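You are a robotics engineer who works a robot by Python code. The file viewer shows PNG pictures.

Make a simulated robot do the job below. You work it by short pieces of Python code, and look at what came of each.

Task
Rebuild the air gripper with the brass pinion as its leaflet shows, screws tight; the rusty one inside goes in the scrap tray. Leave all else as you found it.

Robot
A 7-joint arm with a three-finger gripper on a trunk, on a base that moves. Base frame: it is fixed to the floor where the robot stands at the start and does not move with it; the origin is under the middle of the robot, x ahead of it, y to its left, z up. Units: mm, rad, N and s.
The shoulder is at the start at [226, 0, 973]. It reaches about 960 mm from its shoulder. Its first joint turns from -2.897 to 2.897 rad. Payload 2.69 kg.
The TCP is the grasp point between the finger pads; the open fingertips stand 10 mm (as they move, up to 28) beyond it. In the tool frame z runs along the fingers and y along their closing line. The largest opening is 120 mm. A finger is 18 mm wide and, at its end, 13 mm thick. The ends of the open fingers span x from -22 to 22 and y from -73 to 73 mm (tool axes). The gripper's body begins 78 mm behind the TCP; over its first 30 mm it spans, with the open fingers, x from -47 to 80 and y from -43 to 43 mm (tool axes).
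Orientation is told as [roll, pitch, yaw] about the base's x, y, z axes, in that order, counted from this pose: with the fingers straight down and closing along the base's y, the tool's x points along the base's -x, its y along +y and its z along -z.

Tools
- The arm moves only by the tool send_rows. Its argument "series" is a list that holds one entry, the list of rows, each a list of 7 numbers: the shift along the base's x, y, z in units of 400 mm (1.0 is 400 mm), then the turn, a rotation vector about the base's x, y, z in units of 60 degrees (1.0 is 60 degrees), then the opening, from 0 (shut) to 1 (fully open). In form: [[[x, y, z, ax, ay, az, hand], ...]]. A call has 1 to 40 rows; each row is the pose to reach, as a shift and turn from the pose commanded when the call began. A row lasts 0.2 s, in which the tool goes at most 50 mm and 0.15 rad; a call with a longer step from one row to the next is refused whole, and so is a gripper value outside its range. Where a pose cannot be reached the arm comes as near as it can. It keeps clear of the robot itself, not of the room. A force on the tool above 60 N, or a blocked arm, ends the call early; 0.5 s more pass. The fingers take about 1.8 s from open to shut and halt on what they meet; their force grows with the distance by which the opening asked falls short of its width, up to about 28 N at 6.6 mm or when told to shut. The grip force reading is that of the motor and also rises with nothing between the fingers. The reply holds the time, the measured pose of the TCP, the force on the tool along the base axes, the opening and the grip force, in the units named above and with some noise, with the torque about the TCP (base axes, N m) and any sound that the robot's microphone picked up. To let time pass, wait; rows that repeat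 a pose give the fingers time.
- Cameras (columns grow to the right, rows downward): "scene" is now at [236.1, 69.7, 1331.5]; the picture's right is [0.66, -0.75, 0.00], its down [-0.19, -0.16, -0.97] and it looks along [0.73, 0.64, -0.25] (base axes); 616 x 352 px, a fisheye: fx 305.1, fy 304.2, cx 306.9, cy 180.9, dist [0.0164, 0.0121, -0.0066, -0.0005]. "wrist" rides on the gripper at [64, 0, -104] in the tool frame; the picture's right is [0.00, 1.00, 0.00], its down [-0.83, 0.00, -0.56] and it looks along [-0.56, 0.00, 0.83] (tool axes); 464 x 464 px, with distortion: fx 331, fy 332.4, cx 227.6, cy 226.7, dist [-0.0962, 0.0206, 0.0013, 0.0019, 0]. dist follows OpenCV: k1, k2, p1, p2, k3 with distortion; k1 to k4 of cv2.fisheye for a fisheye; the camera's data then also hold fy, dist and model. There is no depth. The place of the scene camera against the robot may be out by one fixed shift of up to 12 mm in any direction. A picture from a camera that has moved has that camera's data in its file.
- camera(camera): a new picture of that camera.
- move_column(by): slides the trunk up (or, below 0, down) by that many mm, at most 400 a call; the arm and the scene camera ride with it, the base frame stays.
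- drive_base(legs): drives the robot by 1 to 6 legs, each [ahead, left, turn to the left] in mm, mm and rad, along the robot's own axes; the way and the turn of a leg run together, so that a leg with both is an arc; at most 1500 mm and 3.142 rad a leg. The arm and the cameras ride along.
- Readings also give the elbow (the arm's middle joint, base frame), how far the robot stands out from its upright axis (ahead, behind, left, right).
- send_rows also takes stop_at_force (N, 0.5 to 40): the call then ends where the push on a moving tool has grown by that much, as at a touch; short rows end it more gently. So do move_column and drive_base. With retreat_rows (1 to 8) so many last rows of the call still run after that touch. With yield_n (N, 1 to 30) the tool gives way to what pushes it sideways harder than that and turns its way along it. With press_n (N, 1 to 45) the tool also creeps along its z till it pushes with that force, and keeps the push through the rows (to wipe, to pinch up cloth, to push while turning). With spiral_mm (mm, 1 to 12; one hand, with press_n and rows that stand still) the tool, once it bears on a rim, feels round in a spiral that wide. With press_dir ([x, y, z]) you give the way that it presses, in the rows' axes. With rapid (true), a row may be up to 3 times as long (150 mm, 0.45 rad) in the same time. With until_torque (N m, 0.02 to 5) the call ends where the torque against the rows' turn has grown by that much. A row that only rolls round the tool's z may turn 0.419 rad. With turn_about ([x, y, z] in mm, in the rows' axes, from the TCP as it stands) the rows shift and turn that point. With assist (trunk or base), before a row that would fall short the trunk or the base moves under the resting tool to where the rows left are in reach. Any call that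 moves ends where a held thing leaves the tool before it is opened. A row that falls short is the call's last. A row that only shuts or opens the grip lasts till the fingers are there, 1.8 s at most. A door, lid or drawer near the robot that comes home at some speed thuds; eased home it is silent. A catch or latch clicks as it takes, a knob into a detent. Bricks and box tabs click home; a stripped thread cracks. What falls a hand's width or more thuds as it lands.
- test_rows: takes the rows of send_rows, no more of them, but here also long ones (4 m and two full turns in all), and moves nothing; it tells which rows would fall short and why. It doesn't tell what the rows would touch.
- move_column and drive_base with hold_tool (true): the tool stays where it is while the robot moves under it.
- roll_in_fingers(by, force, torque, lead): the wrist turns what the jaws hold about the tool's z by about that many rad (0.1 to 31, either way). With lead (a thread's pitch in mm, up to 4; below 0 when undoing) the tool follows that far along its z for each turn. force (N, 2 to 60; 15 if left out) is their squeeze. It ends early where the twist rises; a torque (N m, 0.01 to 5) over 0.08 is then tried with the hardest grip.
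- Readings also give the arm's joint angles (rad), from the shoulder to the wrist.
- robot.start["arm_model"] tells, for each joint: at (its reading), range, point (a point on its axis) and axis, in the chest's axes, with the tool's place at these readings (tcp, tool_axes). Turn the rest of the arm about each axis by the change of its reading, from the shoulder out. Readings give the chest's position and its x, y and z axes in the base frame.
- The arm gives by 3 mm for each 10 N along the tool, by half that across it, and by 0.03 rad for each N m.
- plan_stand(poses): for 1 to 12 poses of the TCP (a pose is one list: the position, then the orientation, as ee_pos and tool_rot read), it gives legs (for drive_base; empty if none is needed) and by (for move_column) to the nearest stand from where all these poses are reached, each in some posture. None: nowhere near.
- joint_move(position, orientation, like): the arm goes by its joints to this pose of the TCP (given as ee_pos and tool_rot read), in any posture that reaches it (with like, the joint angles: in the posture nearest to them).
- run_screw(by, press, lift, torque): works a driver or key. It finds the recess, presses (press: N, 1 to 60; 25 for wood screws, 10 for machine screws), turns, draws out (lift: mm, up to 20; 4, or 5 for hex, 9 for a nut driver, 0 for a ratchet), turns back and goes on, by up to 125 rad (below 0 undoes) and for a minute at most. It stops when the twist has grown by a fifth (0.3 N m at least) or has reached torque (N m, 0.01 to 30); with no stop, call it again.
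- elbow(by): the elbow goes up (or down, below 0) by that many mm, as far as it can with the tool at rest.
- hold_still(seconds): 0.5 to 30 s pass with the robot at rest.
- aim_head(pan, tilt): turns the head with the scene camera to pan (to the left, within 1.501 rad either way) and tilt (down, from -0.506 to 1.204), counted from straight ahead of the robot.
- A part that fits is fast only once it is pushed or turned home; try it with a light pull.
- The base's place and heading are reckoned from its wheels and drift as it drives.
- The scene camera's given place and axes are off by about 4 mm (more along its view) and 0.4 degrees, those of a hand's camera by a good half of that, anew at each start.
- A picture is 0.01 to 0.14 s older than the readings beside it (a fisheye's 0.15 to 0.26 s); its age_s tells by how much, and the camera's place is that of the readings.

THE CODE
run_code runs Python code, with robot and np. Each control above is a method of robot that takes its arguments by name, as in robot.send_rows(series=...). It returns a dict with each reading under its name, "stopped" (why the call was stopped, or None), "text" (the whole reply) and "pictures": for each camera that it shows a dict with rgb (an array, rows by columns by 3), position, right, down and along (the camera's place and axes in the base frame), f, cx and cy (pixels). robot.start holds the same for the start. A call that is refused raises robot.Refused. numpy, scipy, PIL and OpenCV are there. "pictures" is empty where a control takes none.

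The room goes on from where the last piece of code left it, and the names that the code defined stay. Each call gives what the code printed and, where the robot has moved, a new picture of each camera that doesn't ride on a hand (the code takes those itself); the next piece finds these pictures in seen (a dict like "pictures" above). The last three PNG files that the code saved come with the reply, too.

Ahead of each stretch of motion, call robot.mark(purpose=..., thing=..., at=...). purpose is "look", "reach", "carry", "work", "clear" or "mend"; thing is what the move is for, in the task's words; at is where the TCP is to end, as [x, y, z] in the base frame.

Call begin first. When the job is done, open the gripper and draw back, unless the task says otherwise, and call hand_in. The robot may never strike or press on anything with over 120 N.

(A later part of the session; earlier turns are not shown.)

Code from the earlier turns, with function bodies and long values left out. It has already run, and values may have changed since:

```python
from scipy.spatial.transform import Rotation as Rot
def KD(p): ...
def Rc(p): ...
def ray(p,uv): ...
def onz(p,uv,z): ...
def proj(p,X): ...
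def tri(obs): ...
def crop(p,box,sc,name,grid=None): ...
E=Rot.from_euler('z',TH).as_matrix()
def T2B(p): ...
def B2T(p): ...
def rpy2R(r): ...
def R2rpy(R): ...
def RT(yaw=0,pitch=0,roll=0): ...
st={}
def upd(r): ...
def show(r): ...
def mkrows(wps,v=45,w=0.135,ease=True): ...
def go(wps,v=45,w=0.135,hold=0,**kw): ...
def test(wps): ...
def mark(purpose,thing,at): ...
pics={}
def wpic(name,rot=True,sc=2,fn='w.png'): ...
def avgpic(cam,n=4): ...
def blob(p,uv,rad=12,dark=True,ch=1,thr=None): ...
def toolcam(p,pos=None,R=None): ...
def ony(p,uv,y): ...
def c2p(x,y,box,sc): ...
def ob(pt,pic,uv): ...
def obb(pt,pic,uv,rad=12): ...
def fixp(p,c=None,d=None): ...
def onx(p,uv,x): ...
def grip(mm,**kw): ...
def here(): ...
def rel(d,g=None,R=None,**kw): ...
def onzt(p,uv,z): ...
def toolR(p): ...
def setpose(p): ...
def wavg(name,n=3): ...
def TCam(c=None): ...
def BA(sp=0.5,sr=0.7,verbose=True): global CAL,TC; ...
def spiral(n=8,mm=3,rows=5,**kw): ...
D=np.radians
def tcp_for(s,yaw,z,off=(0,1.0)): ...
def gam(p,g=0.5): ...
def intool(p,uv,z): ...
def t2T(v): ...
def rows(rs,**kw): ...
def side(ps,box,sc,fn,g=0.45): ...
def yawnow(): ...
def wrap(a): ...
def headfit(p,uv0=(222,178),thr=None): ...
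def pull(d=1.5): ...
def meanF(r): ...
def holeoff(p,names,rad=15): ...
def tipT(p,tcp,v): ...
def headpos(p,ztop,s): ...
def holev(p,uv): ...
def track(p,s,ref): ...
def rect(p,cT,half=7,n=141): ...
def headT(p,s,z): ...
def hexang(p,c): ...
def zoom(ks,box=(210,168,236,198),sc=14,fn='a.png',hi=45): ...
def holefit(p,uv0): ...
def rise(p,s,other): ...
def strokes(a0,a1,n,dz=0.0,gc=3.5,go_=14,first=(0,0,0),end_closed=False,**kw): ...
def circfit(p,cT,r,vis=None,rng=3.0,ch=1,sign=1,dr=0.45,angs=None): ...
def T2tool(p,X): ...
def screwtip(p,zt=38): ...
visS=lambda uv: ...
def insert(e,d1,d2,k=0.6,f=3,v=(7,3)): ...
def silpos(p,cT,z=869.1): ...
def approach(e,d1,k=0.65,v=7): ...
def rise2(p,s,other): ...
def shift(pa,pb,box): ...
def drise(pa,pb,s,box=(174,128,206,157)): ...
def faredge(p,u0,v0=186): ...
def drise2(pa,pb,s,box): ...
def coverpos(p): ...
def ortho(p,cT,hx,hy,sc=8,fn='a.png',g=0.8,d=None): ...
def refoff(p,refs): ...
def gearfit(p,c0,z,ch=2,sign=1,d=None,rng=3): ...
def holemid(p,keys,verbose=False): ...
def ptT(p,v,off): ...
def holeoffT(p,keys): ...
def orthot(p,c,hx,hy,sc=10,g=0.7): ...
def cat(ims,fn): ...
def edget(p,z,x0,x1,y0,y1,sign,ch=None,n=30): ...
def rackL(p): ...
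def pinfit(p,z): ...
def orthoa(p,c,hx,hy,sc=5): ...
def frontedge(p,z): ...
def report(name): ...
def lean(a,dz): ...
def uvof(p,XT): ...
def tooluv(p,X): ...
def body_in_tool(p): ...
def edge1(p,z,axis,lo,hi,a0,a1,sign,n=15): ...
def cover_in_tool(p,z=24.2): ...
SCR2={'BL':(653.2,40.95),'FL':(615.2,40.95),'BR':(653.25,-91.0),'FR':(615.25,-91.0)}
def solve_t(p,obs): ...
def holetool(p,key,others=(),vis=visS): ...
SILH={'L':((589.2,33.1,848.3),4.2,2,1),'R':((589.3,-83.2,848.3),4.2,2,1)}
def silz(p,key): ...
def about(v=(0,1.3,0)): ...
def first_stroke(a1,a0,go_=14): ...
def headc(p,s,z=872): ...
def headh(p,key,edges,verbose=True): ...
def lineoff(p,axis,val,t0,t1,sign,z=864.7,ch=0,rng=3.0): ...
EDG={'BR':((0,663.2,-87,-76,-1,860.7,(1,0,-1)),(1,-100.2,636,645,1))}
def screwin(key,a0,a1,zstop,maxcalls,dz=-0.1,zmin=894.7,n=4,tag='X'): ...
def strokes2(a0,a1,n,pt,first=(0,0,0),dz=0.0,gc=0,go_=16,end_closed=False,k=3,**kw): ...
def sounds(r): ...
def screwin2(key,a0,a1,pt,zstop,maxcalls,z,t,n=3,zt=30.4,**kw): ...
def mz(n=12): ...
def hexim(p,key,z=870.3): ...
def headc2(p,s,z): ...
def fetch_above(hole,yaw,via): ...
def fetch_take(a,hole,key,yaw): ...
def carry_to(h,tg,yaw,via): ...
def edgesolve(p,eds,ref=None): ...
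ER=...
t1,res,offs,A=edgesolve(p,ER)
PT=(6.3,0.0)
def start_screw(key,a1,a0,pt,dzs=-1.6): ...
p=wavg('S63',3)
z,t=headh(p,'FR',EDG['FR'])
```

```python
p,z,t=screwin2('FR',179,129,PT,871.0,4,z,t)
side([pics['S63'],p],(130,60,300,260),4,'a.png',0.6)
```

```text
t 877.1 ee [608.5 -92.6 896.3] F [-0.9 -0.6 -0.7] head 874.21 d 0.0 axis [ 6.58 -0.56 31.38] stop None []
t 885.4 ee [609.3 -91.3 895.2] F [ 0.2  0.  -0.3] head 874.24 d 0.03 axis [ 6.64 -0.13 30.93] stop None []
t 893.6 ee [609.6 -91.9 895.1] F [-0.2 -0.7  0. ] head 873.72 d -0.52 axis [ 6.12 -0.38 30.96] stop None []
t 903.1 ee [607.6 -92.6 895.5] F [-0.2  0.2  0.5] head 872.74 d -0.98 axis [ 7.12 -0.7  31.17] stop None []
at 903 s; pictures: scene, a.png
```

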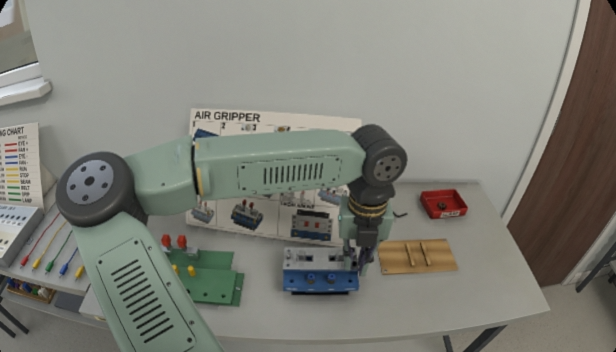

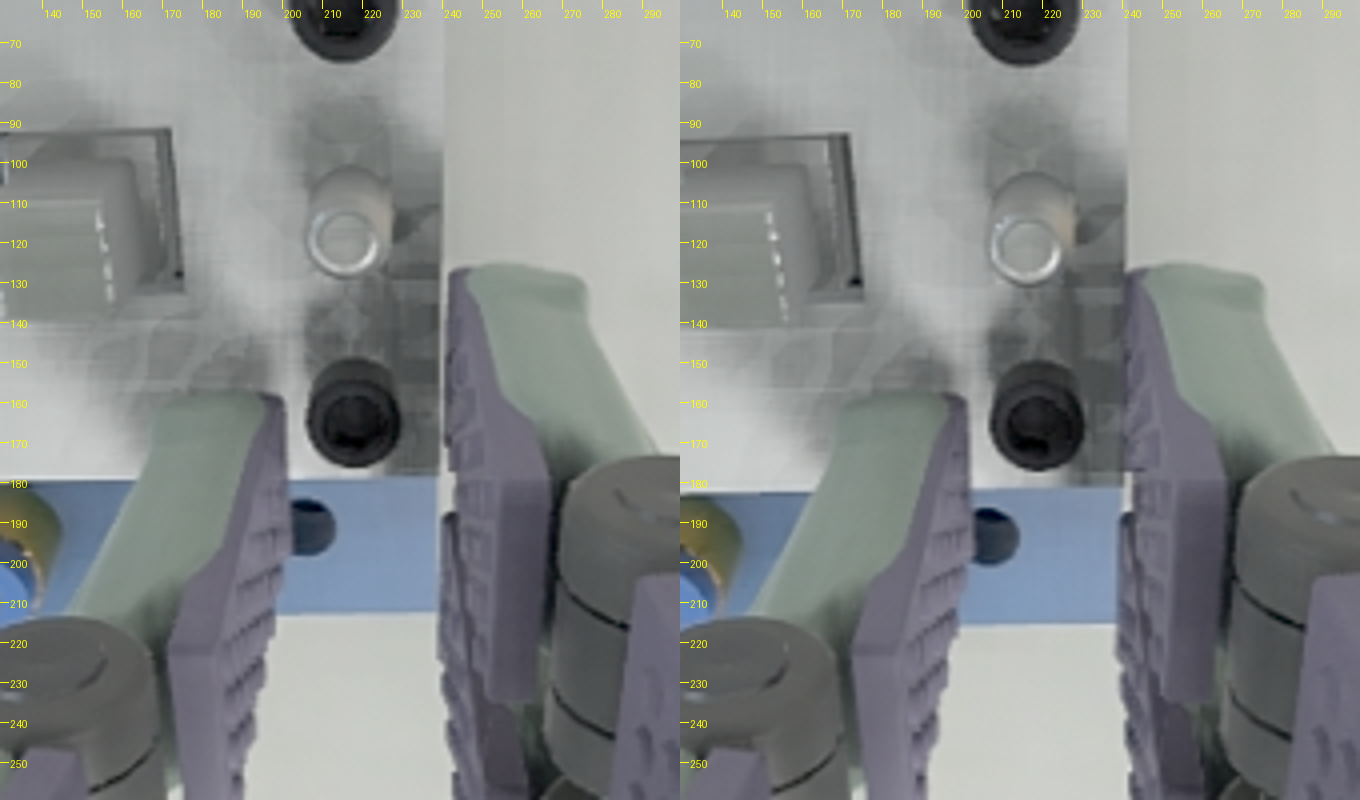

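```python
p,z,t=screwin2('FR',179,129,PT,869.0,6,z,t,until_torque=0.12)
side([pics['S63'],p],(130,60,300,260),4,'a.png',0.6)
```

```text
t 912.2 ee [609.7 -91.1 894.2] F [ 0.3 -0.6  0.5] head 872.5 d -0.24 axis [ 6.01  0.45 30.48] stop None []
t 920.4 ee [609.6 -90.5 894.6] F [ 0.1 -0.4 -0.6] head 872.04 d -0.46 axis [ 6.46  0.98 30.34] stop None []
t 929.3 ee [609.1 -91.1 896.5] F [ 0.7  0.8 -0.6] head 871.61 d -0.43 axis [ 5.69 -0.14 31.63] stop None []
t 938.2 ee [609.4 -91.8 895.7] F [ 0.8 -0.2  0.5] head 871.17 d -0.44 axis [ 5.71 -0.39 30.74] stop None []
t 945.3 ee [608.7 -86.6 895.2] F [-2.2  0.5  0.9] head 873.35 d 2.18 axis [ 8.75  0.14 30.54] stop stopped in row 25: the torque grew by the amount asked; the commanded pose is now the measured one ['stopped in row 25: the torque grew by the amount asked; the commanded pose is now the measured one']
at 945 s; pictures: scene, a.png
```

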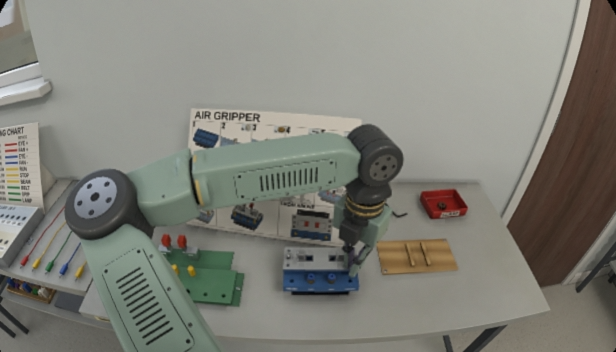

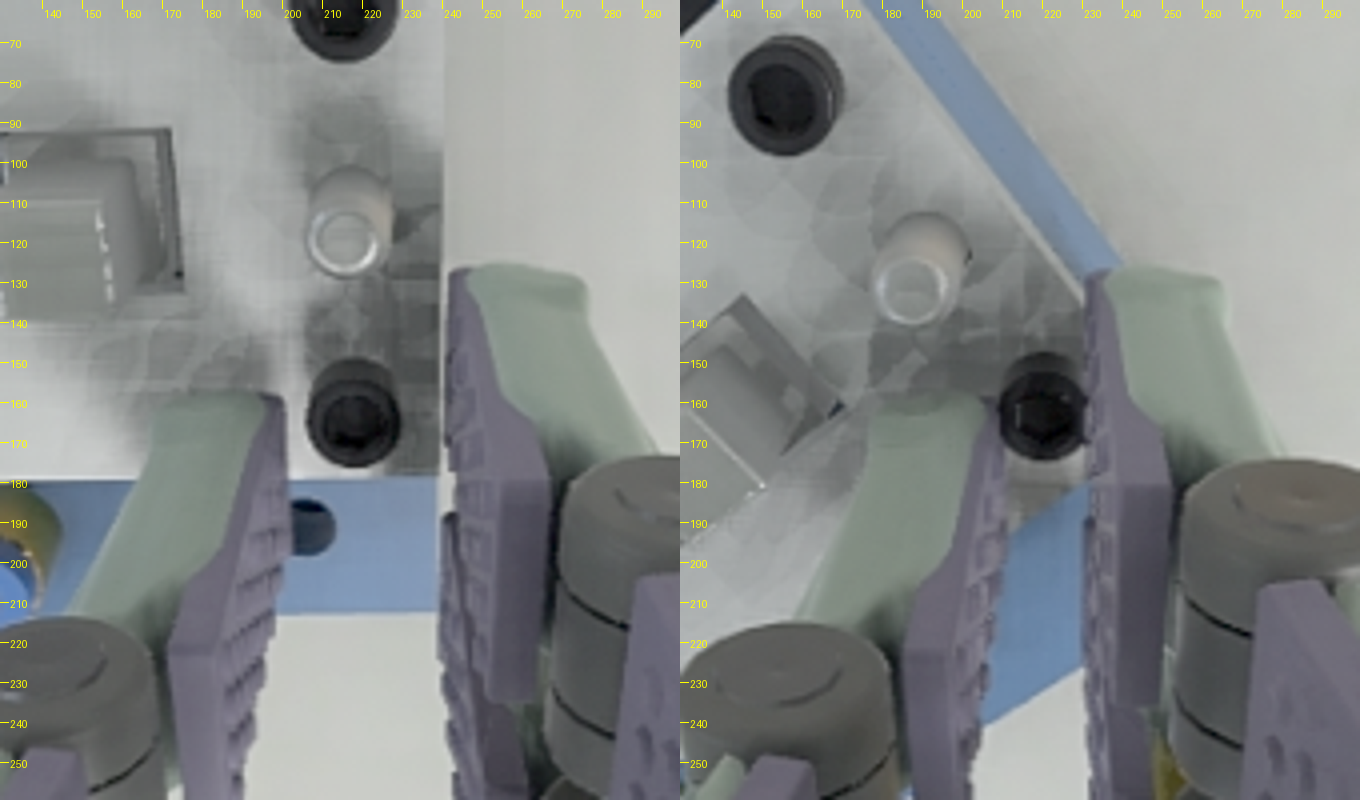

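```python
print(np.degrees(yawnow()),st['g'])
def finish(a1,pt,n=5,tq=0.6):
    A=wrap(D(a1)-yawnow())
    return show(rows([(0,0,0,A*(j+1)/n,0) for j in range(n)],turn_about=about((*pt,0)),until_torque=tq))
r=finish(129,PT,4)
p=wavg('S64',3)
side([p],(130,60,300,260),4,'a.png',0.6)
```

```text
142.83837832611425 0.13333333333333333
t 946.4 T [609.6 -83.8 895.1] rpy [-0.002 -0.013  2.262] F [-3.8  2.  -0.8] M [-0.01  0.14  0.11] w 9.3 g 28.1 stop None
   > joints allow a turn about the tool's z of: [3.316, -2.618]
   q [-0.859, 1.777, 1.414, 2.142, 1.311, 1.6, -0.415] elb [ 480.  250. 1116.]
at 946 s; pictures: scene, a.png
```

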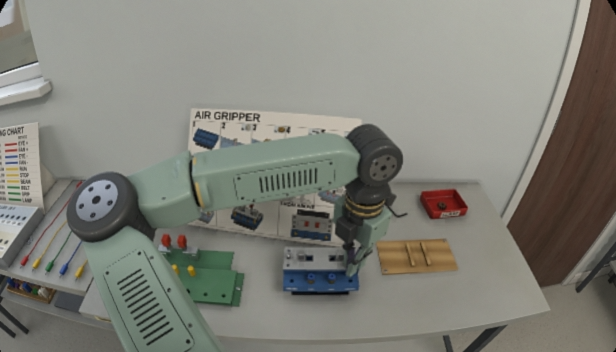

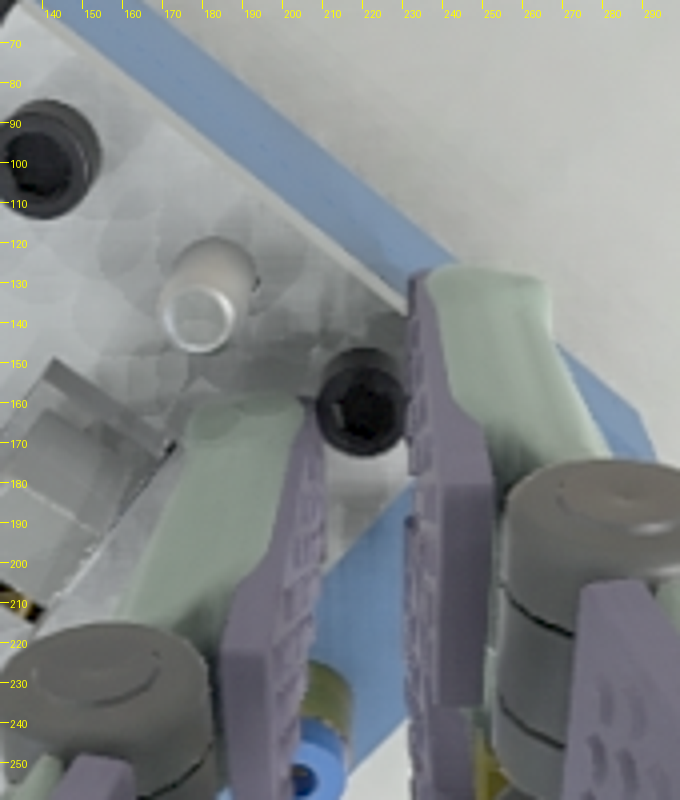

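```python
r=strokes2(179,129,0,PT)
pa=wavg('S65',6); z,t=headh(pa,'FR',EDG['FR'])
e=np.array([t[0]-5.8,t[1]-0.0,0]); f=t2T(e*0.6) if np.linalg.norm(e)>0.7 else np.zeros(3); f[2]=0
r=strokes2(179,129,1,PT,first=tuple(f),end_closed=True,k=6,until_torque=0.4); show(r)
pb=wavg('S66',6)
cat([hexim(pics[k],'FR') for k in ('S64','S65','S66','S34')],'a.png')
side([pa,pb],(130,60,300,260),4,'b.png',0.6)
```

```text
off [0.02 0.1 ] head top 870.24 lat -0.04 axis in tool [ 6.92  0.49 30.27]
t 950.6 T [611.4 -85.2 895.8] rpy [-0.004 -0.008  2.253] F [-2.4  2.1 -0.2] M [0.02 0.03 0.16] w 9.7 g 27.1 stop None
   > joints allow a turn about the tool's z of: [3.316, -2.618]
   q [-0.859, 1.777, 1.414, 2.142, 1.312, 1.599, -0.407] elb [ 481.  250. 1116.]
at 951 s; pictures: scene, a.png, b.png
```

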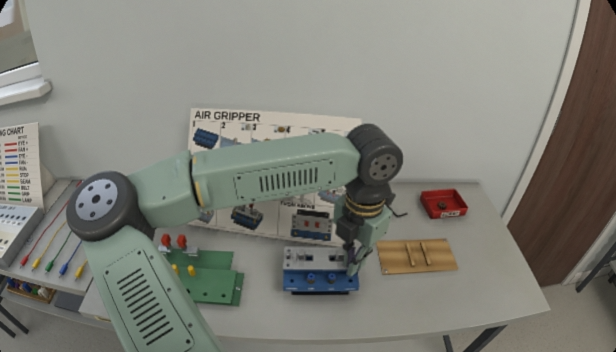

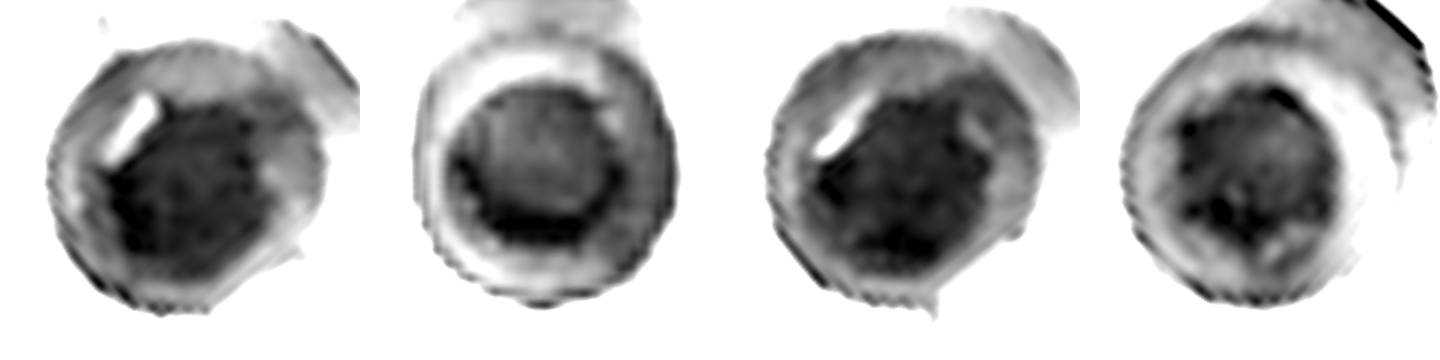

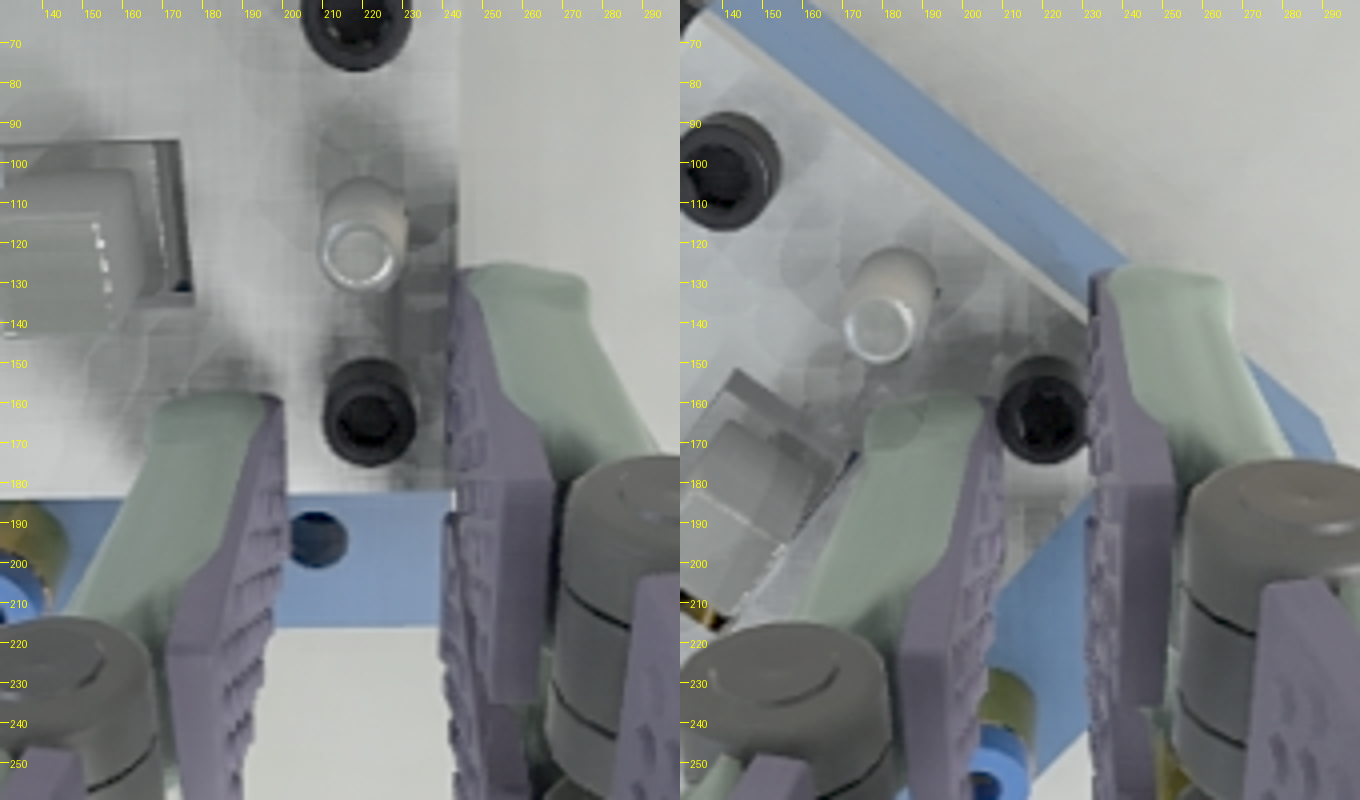

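```python
mark('clear','cover screw',(611,-85,935))
r=rows([(0,0,0,0,16)])
h=here()
p,a=fetch_above('hf3',30,[(h+[0,0,22],None,16),(h+[-3,15,45],RT(D(120)),16),((590,110,942),RT(D(65)),16)])
side([pics['Hhf4'],p],(160,100,300,260),4,'a.png',0.6)
```

```text
t 955.7 T [570.2 293.3 857.7] rpy [0.002 0.    0.524] F [-1.  -0.9 -0.4] M [-0.02 -0.   -0.01] w 15.7 g 0.0 stop None
   > joints allow a turn about the tool's z of: [0.698, -5.236]
   q [-1.686, 1.607, 1.45, 1.988, 1.491, 1.669, 2.318] elb [ 218.  365. 1056.]
head in tool [ 0.67  1.06 41.09] 0.5
at 956 s; pictures: scene, a.png
```

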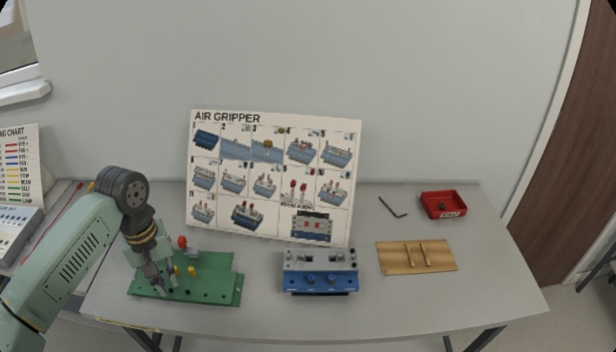

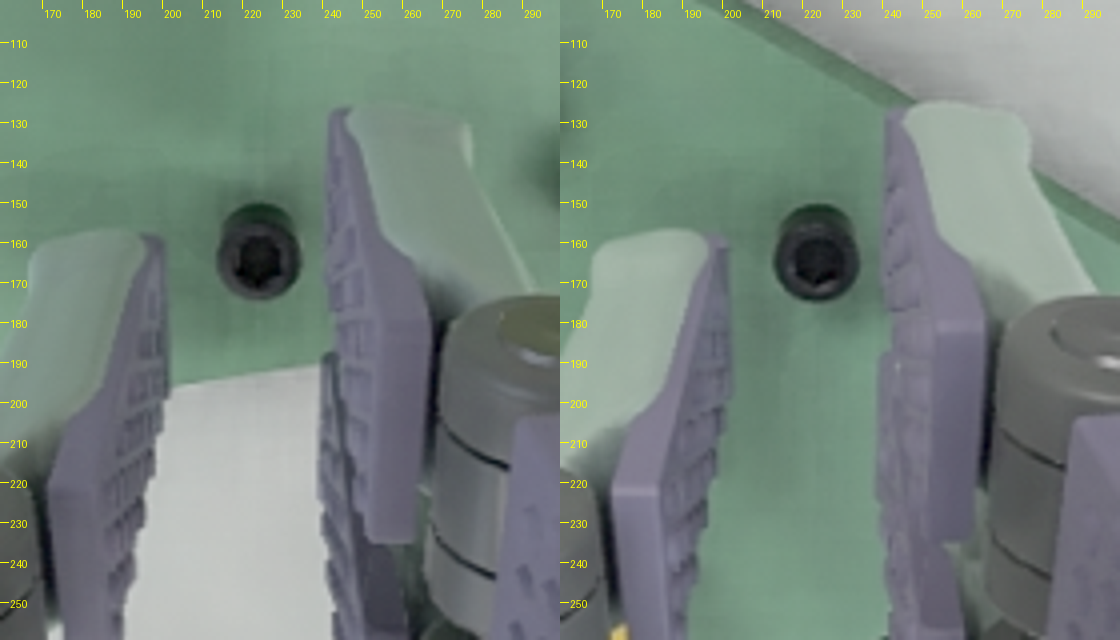

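```python
a=np.array([0.2,1.2,41.3])
h,tg=fetch_take(a,'hf3','FL',46)
```

```text
t 957.1 T [569.3 293.1 840.8] rpy [0.002 0.002 0.524] F [ 0.4 -0.  -0.3] M [ 0.03 -0.02 -0.01] w 15.7 g 0.1 stop None
   > joints allow a turn about the tool's z of: [0.698, -5.236]
   q [-1.688, 1.588, 1.48, 1.995, 1.517, 1.649, 2.316] elb [ 214.  364. 1048.]
(array([ 0.71,  1.2 , 24.47]), np.float64(0.4798547578384955))
t 957.8 T [569.3 293.1 840.8] rpy [0.002 0.002 0.524] F [ 0.2  0.5 -0.1] M [ 0.02 -0.01  0.01] w 5.5 g 27.9 stop None
   > mean force: [-0.06, 0.1, 0.38]
   > joints allow a turn about the tool's z of: [0.698, -5.236]
   q [-1.688, 1.588, 1.48, 1.995, 1.517, 1.649, 2.316] elb [ 214.  364. 1048.]
t 959.0 T [569.8 293.2 857.2] rpy [0.002 0.    0.524] F [ 0.3 -0.5  0.7] M [ 0.03 -0.01  0.  ] w 5.3 g 27.2 stop None
   > joints allow a turn about the tool's z of: [0.698, -5.236]
   q [-1.686, 1.607, 1.454, 1.99, 1.491, 1.665, 2.316] elb [ 220.  366. 1053.]
at 959 s; pictures: scene, a.png
```

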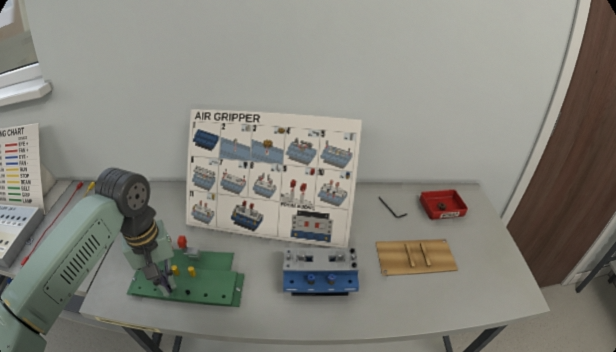

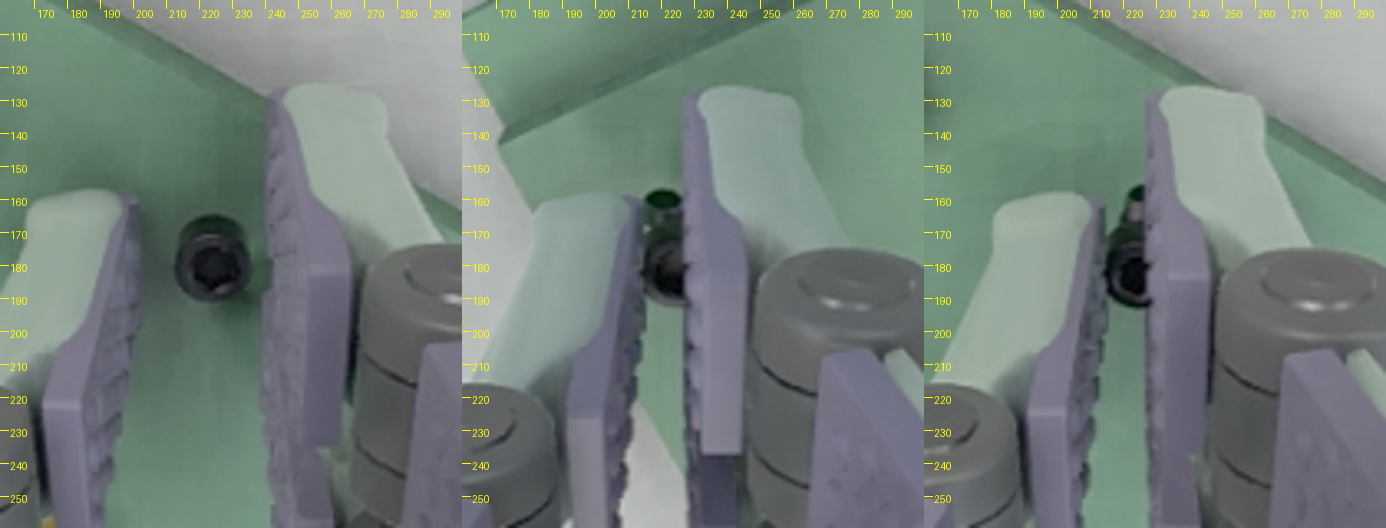

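```python
r=carry_to(h,tg,46,[((590,150,940),RT(D(40)),None)])
p=wavg('S67',3)
a=holetool(p,'FL',[SILH['L']])
side([p],(90,60,330,300),3.8,'a.png',0.7)
cat([orthot(p,(0,1,38.0),10,8,30,0.6),orthot(p,(0,1,24.5),10,8,30,0.6),orthot(p,(0,1,49.3),10,8,30,0.8)],'b.png')
cat([ortho(p,(620,25,864.7),42,42,11,None,1.0)],'c.png')
```

```text
t 962.1 T [615.3  40.8 912.5] rpy [-0.002  0.004  0.804] F [ 0.4  0.8 -0.5] M [-0.01  0.01  0.02] w 5.3 g 27.4 stop None
   > joints allow a turn about the tool's z of: [1.571, -1.92]
   q [-1.197, 1.813, 1.388, 2.142, 1.265, 1.588, 1.375] elb [ 384.  313. 1130.]
plain [ 0.03  2.21 48.25] 0.13 shift [-0.58 -0.36  0.46] res 0.44 hole in tool [ 0.48  1.8  47.79]
at 962 s; pictures: scene, a.png, b.png, c.png
```

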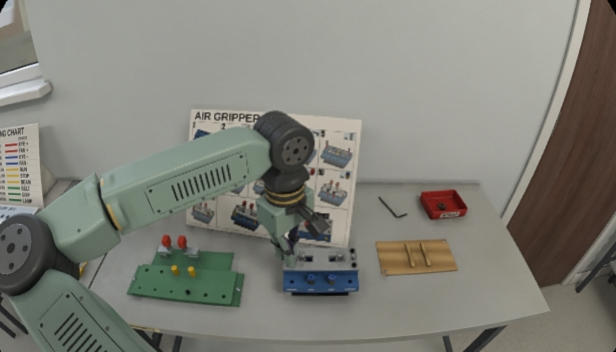

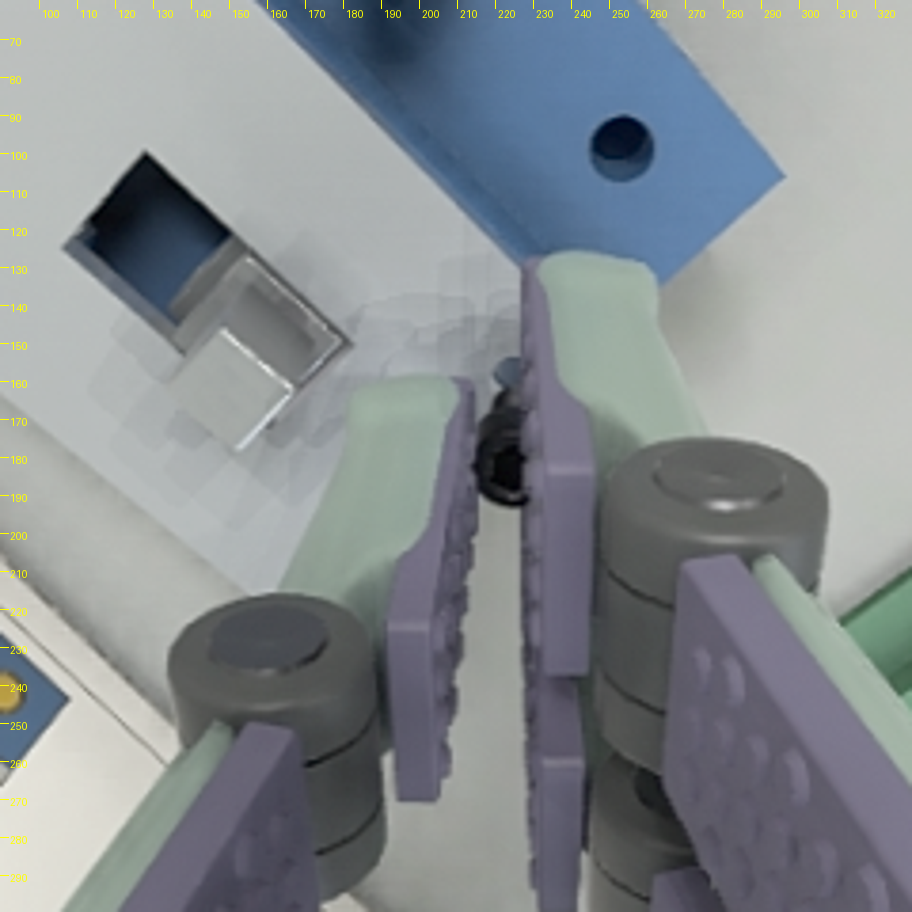

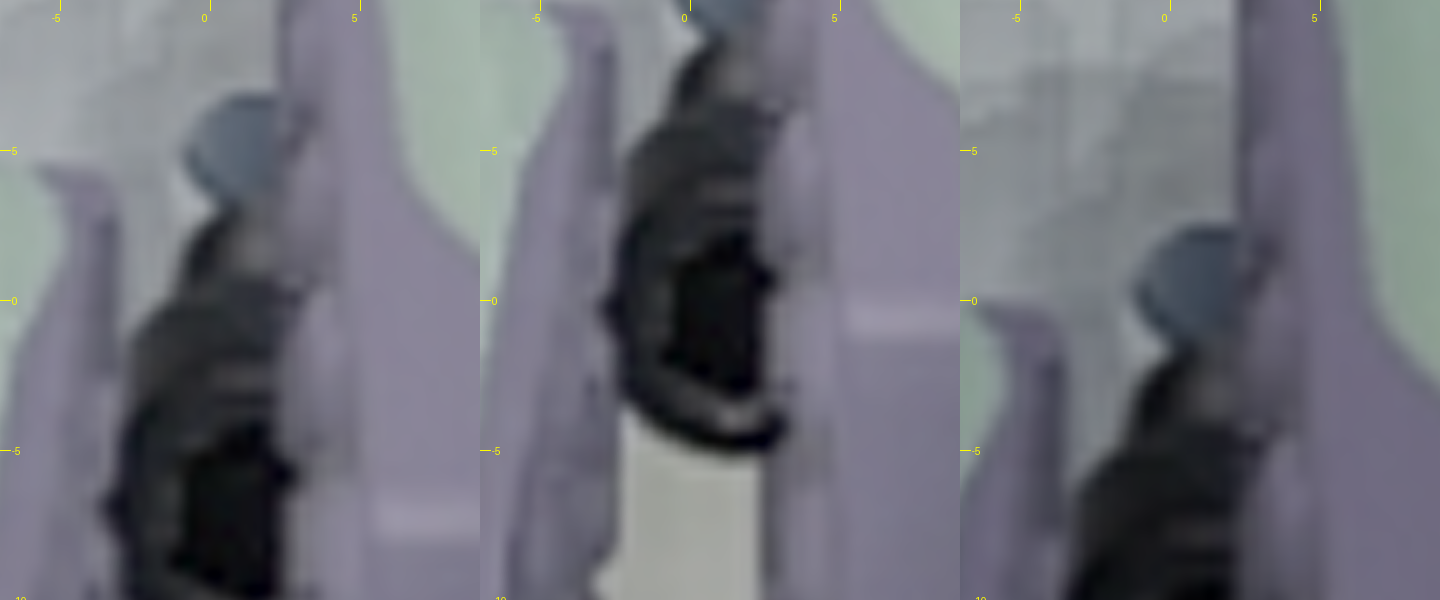

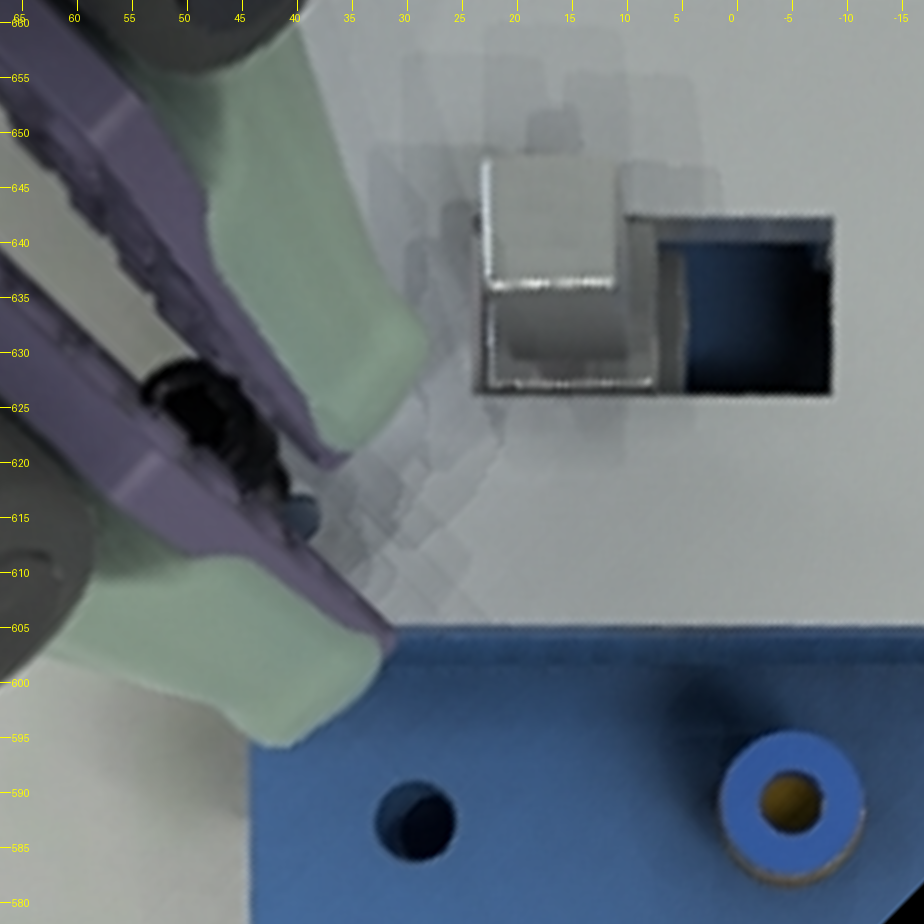

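```python
EL=[(0,605.0,-10,25,1,864.7,0,2),(0,663.0,-10,15,1,864.7,0,2),(1,-8.7,628,638,-1,864.7,0,2),(0,626.1,-7,3,-1,864.7,0,2),(0,642.1,-7,3,1,864.7,0,1.3),(1,24.0,627,635,1,864.7,0,1.3)]
t0,res,offs,A=edgesolve(p,EL); h0=T2tool(p,np.array([*SCR2['FL'],864.7])+t0); print(t0.round(2),res.round(2),offs.round(2),h0)
r=approach((-0.2,0.0),7.5,k=0.0,v=4)
p=wavg('S68',3)
t1,res,offs,A=edgesolve(p,EL); h1=T2tool(p,np.array([*SCR2['FL'],864.7])+t1); print(t1.round(2),res.round(2),offs.round(2),h1,h1-h0)
print(silz(pics['S67'],'L'),silz(p,'L'))
cat([orthot(pics['S67'],(0,1,38.0),10,8,30,0.6),orthot(p,(0,1,38),10,8,30,0.6)],'b.png')
```

```text
[-0.09 -0.41  1.03] [ 0.03  0.58  0.5  -0.36 -0.25 -0.5 ] [ 0.16  1.12  0.04 -0.08  0.14 -0.74] [ 0.18  1.42 47.22]
t 963.2 T [616.5  39.3 904.1] rpy [0.    0.005 0.804] F [-0.  -0.1 -0.5] M [ 0.03 -0.01  0.  ] w 5.3 g 26.7 stop None
   > joints allow a turn about the tool's z of: [1.571, -2.094]
   q [-1.197, 1.803, 1.407, 2.15, 1.283, 1.576, 1.372] elb [ 384.  319. 1124.]
[-0.24 -0.78  1.3 ] [ 0.02  0.55  0.48 -0.34 -0.23 -0.48] [ 0.08  1.16 -0.36 -0.08  0.18 -1.02] [-0.36  1.26 38.41] [-0.54 -0.15 -8.82]
[24.25 14.71 64.72] [23.6  14.64 56.21]
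at 963 s; pictures: scene, b.png
```

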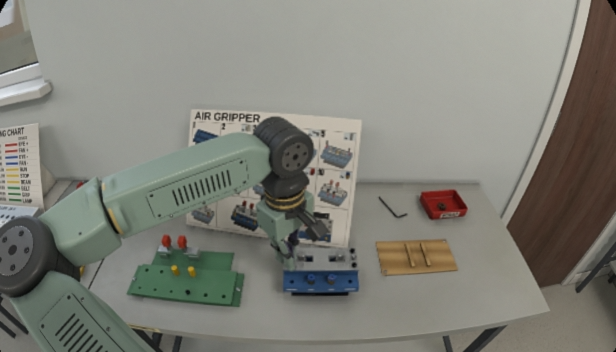

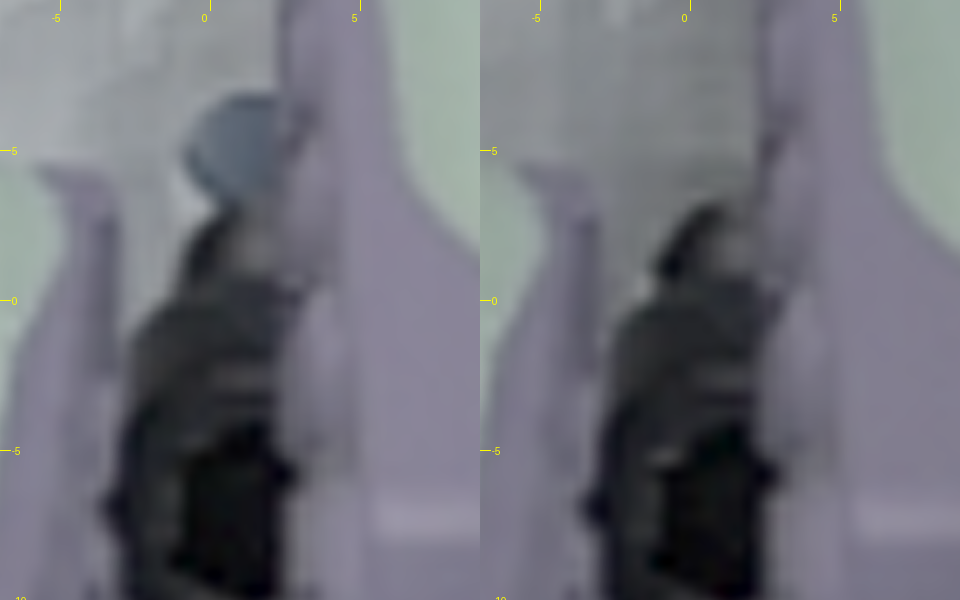

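```python
d=t2T((-0.45,-0.05,0)); d[2]=0; h=here()
r=go([(h+d,None,None),(h+d+[0,0,-6.8],None,None)],v=[0.5,1.7],stop_at_force=3)
p=wavg('S69',3)
t1,res,offs,A=edgesolve(p,EL); h1=T2tool(p,np.array([*SCR2['FL'],864.7])+t1); print(h1,h1-h0)
cat([orthot(pics['S68'],(0,1,38.0),10,8,30,0.6),orthot(p,(0,1,38),10,8,30,0.6)],'b.png')
```

```text
t 964.7 T [615.7  40.4 897.7] rpy [0.    0.002 0.804] F [-0.3  0.3 -0.8] M [0.03 0.02 0.  ] w 5.3 g 26.8 stop None
   > joints allow a turn about the tool's z of: [1.571, -2.269]
   q [-1.196, 1.798, 1.419, 2.155, 1.297, 1.569, 1.368] elb [ 384.  319. 1126.]
[-0.2   1.11 33.21] [ -0.38  -0.31 -14.01]
at 965 s; pictures: scene, b.png
```

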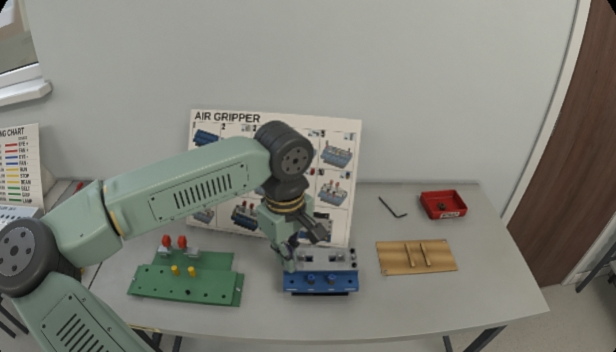

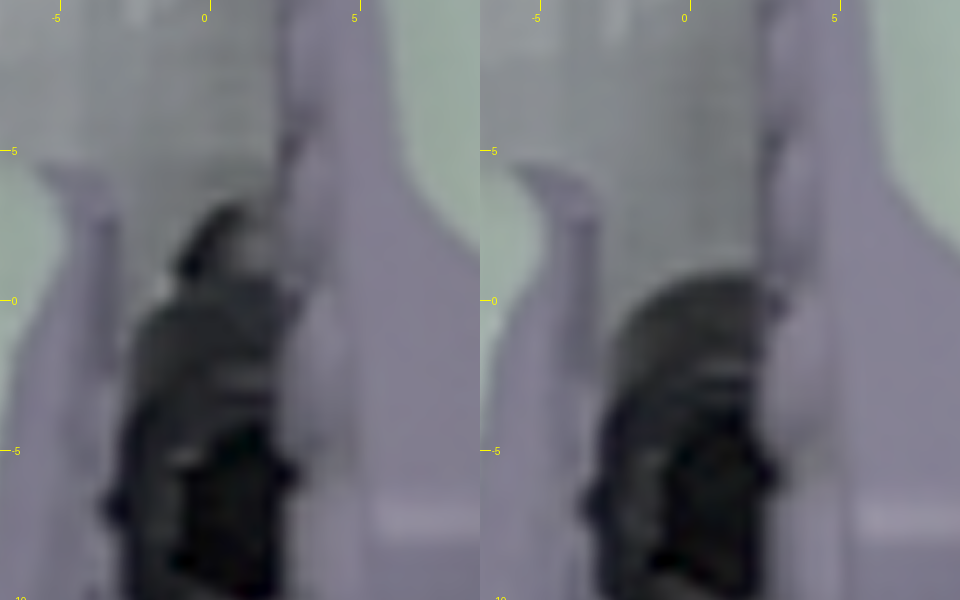

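```python
mark('work','cover screw',tcp_for(SCR2['FL'],D(51),894.8,(-6.3,0)))
PT=(-6.3,0.0)
r=start_screw('FL',10,51,PT)
p=wavg('S70',3)
EDG['FL']=((0,605.0,22,35,1,864.7,0,2.5),(1,24.0,627,635,1,864.7,0,2.0))
z,t=headh(p,'FL',EDG['FL'])
print(lineoff(p,1,50.0,623,632,1,864.7,(1,0,-1)),lineoff(p,1,50.0,623,632,-1,864.7,0))
side([p],(130,90,300,260),4.6,'a.png',0.8)
cat([ortho(p,(620,32,864.7),25,25,14,None,1.0)],'c.png')
```

```text
t 967.4 T [610.8  35.8 896. ] rpy [0.002 0.004 0.888] F [-0.2 -0.3  0.4] M [-0.02 -0.06  0.01] w 15.9 g 0.1 stop None
   > joints allow a turn about the tool's z of: [1.745, -2.094]
   q [-1.197, 1.801, 1.422, 2.175, 1.293, 1.557, 1.267] elb [ 385.  320. 1125.]
off [ 0.3  -1.24] head top 874.53 lat 1.28 axis in tool [-5.98 -0.94 31.6 ]
0.24000000000000288 0.24000000000000288
at 967 s; pictures: scene, a.png, c.png
```

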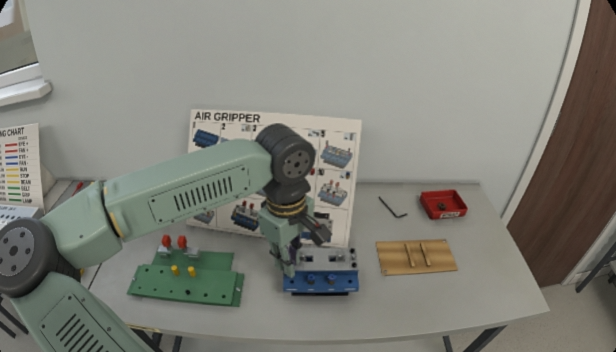

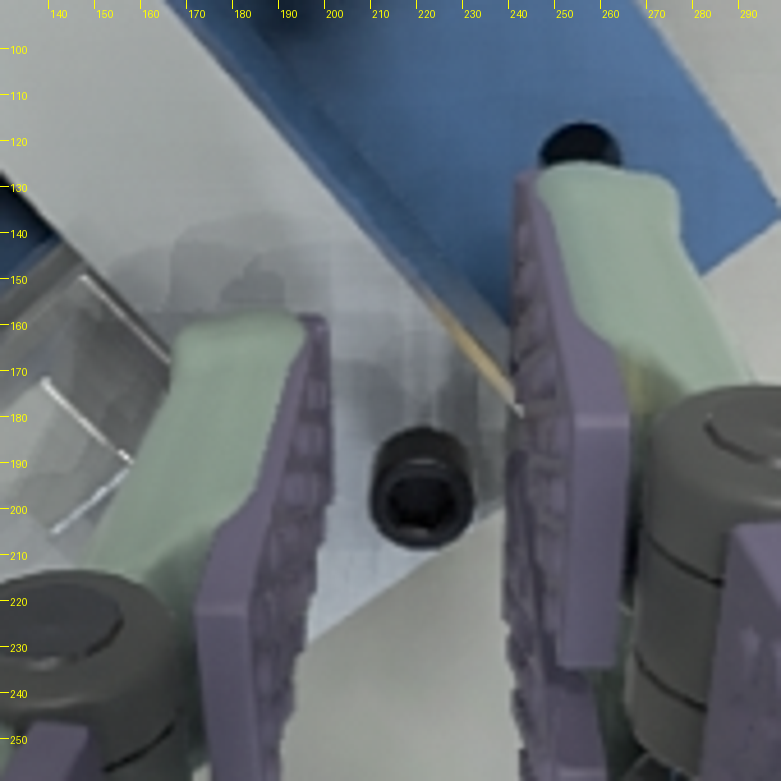

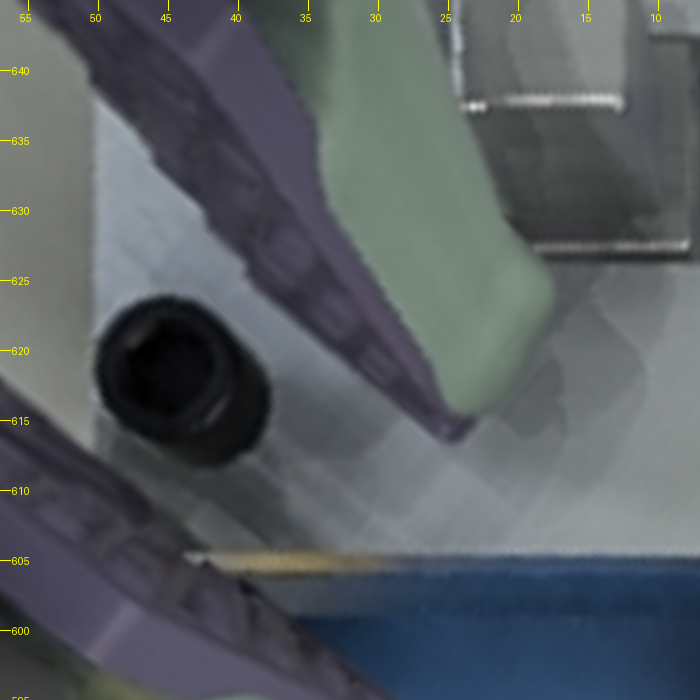

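```python
EDG['FL']=((0,605.0,8,24,1,864.7,0,2.5),(1,50.0,626,636,-1,864.7,2,2.5))
z,t=headh(p,'FL',EDG['FL'])
p,z,t=screwin2('FL',51,1,PT,869.0,5,z,t,until_torque=0.12)
side([pics['S70'],p],(130,90,300,260),4,'a.png',0.8)
```

```text
off [0.3  0.22] head top 872.51 lat 0.32 axis in tool [-7.11 -0.02 31.6 ]
t 975.7 ee [610.9  36.1 896.6] F [-0.6  0.4  0.6] head 872.0 d -0.51 axis [-6.75 -0.2  30.84] stop None []
t 983.9 ee [611.   35.4 894.2] F [-1.4  0.  -0.3] head 871.56 d -0.43 axis [-6.79 -0.17 29.52] stop None []
t 992.6 ee [609.2  37.2 896. ] F [ 0.5 -0.3  0. ] head 871.33 d -0.23 axis [-6.35 -0.84 31.18] stop None []
t 1001.1 ee [611.5  36.1 895. ] F [ 0.6  0.3 -0.3] head 870.57 d -0.76 axis [-7.18  0.1  30.07] stop None []
t 1009.3 ee [611.4  36.5 894.9] F [-0.4  0.8  0. ] head 870.33 d -0.23 axis [-7.4  -0.47 30.92] stop None []
at 1009 s; pictures: scene, a.png
```

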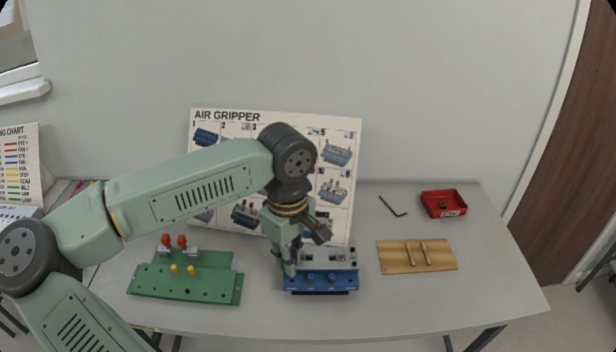

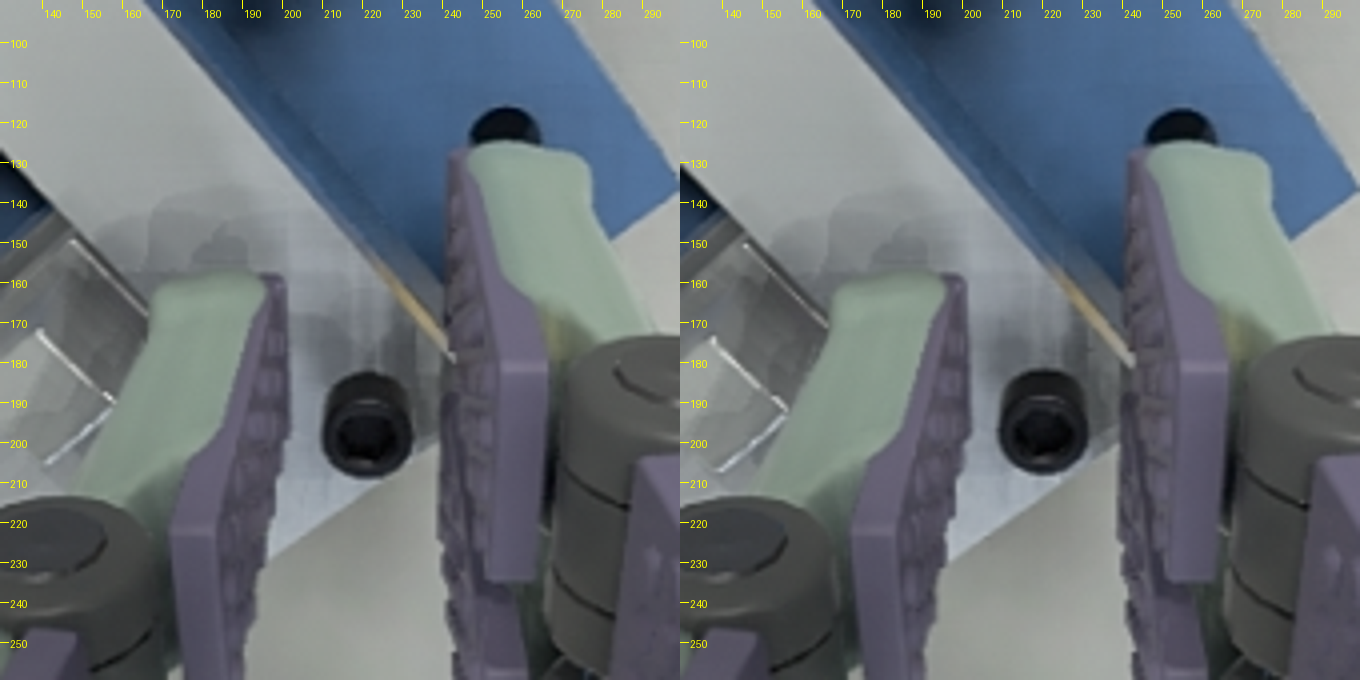

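```python
p,z,t=screwin2('FL',51,1,PT,868.2,5,z,t,until_torque=0.12)
print(np.degrees(yawnow()))
side([pics['S70'],p],(130,90,300,260),4,'a.png',0.8)
```

```text
t 1018.6 ee [611.8  37.4 895.6] F [-0.7  0.3  0.7] head 869.94 d -0.39 axis [-5.66 -0.56 30.8 ] stop None []
t 1026.9 ee [611.7  37.7 896.7] F [-0.7  0.1  1. ] head 869.3 d -0.65 axis [-5.79  0.2  31.3 ] stop None []
t 1035.6 ee [611.5  36.8 894.4] F [-0.5  0.3 -0.2] head 869.0 d -0.3 axis [-5.85  0.13 30.25] stop None []
t 1044.3 ee [611.4  36.9 896.1] F [-0.2 -0.4  0.3] head 868.29 d -0.7 axis [-5.25 -0.21 31.11] stop None []
t 1053.6 ee [612.7  36.4 895.4] F [-0.3  0.1  0.1] head 868.4 d 0.11 axis [-6.27  0.51 30.69] stop None []
50.99324376664326
at 1054 s; pictures: scene, a.png
```

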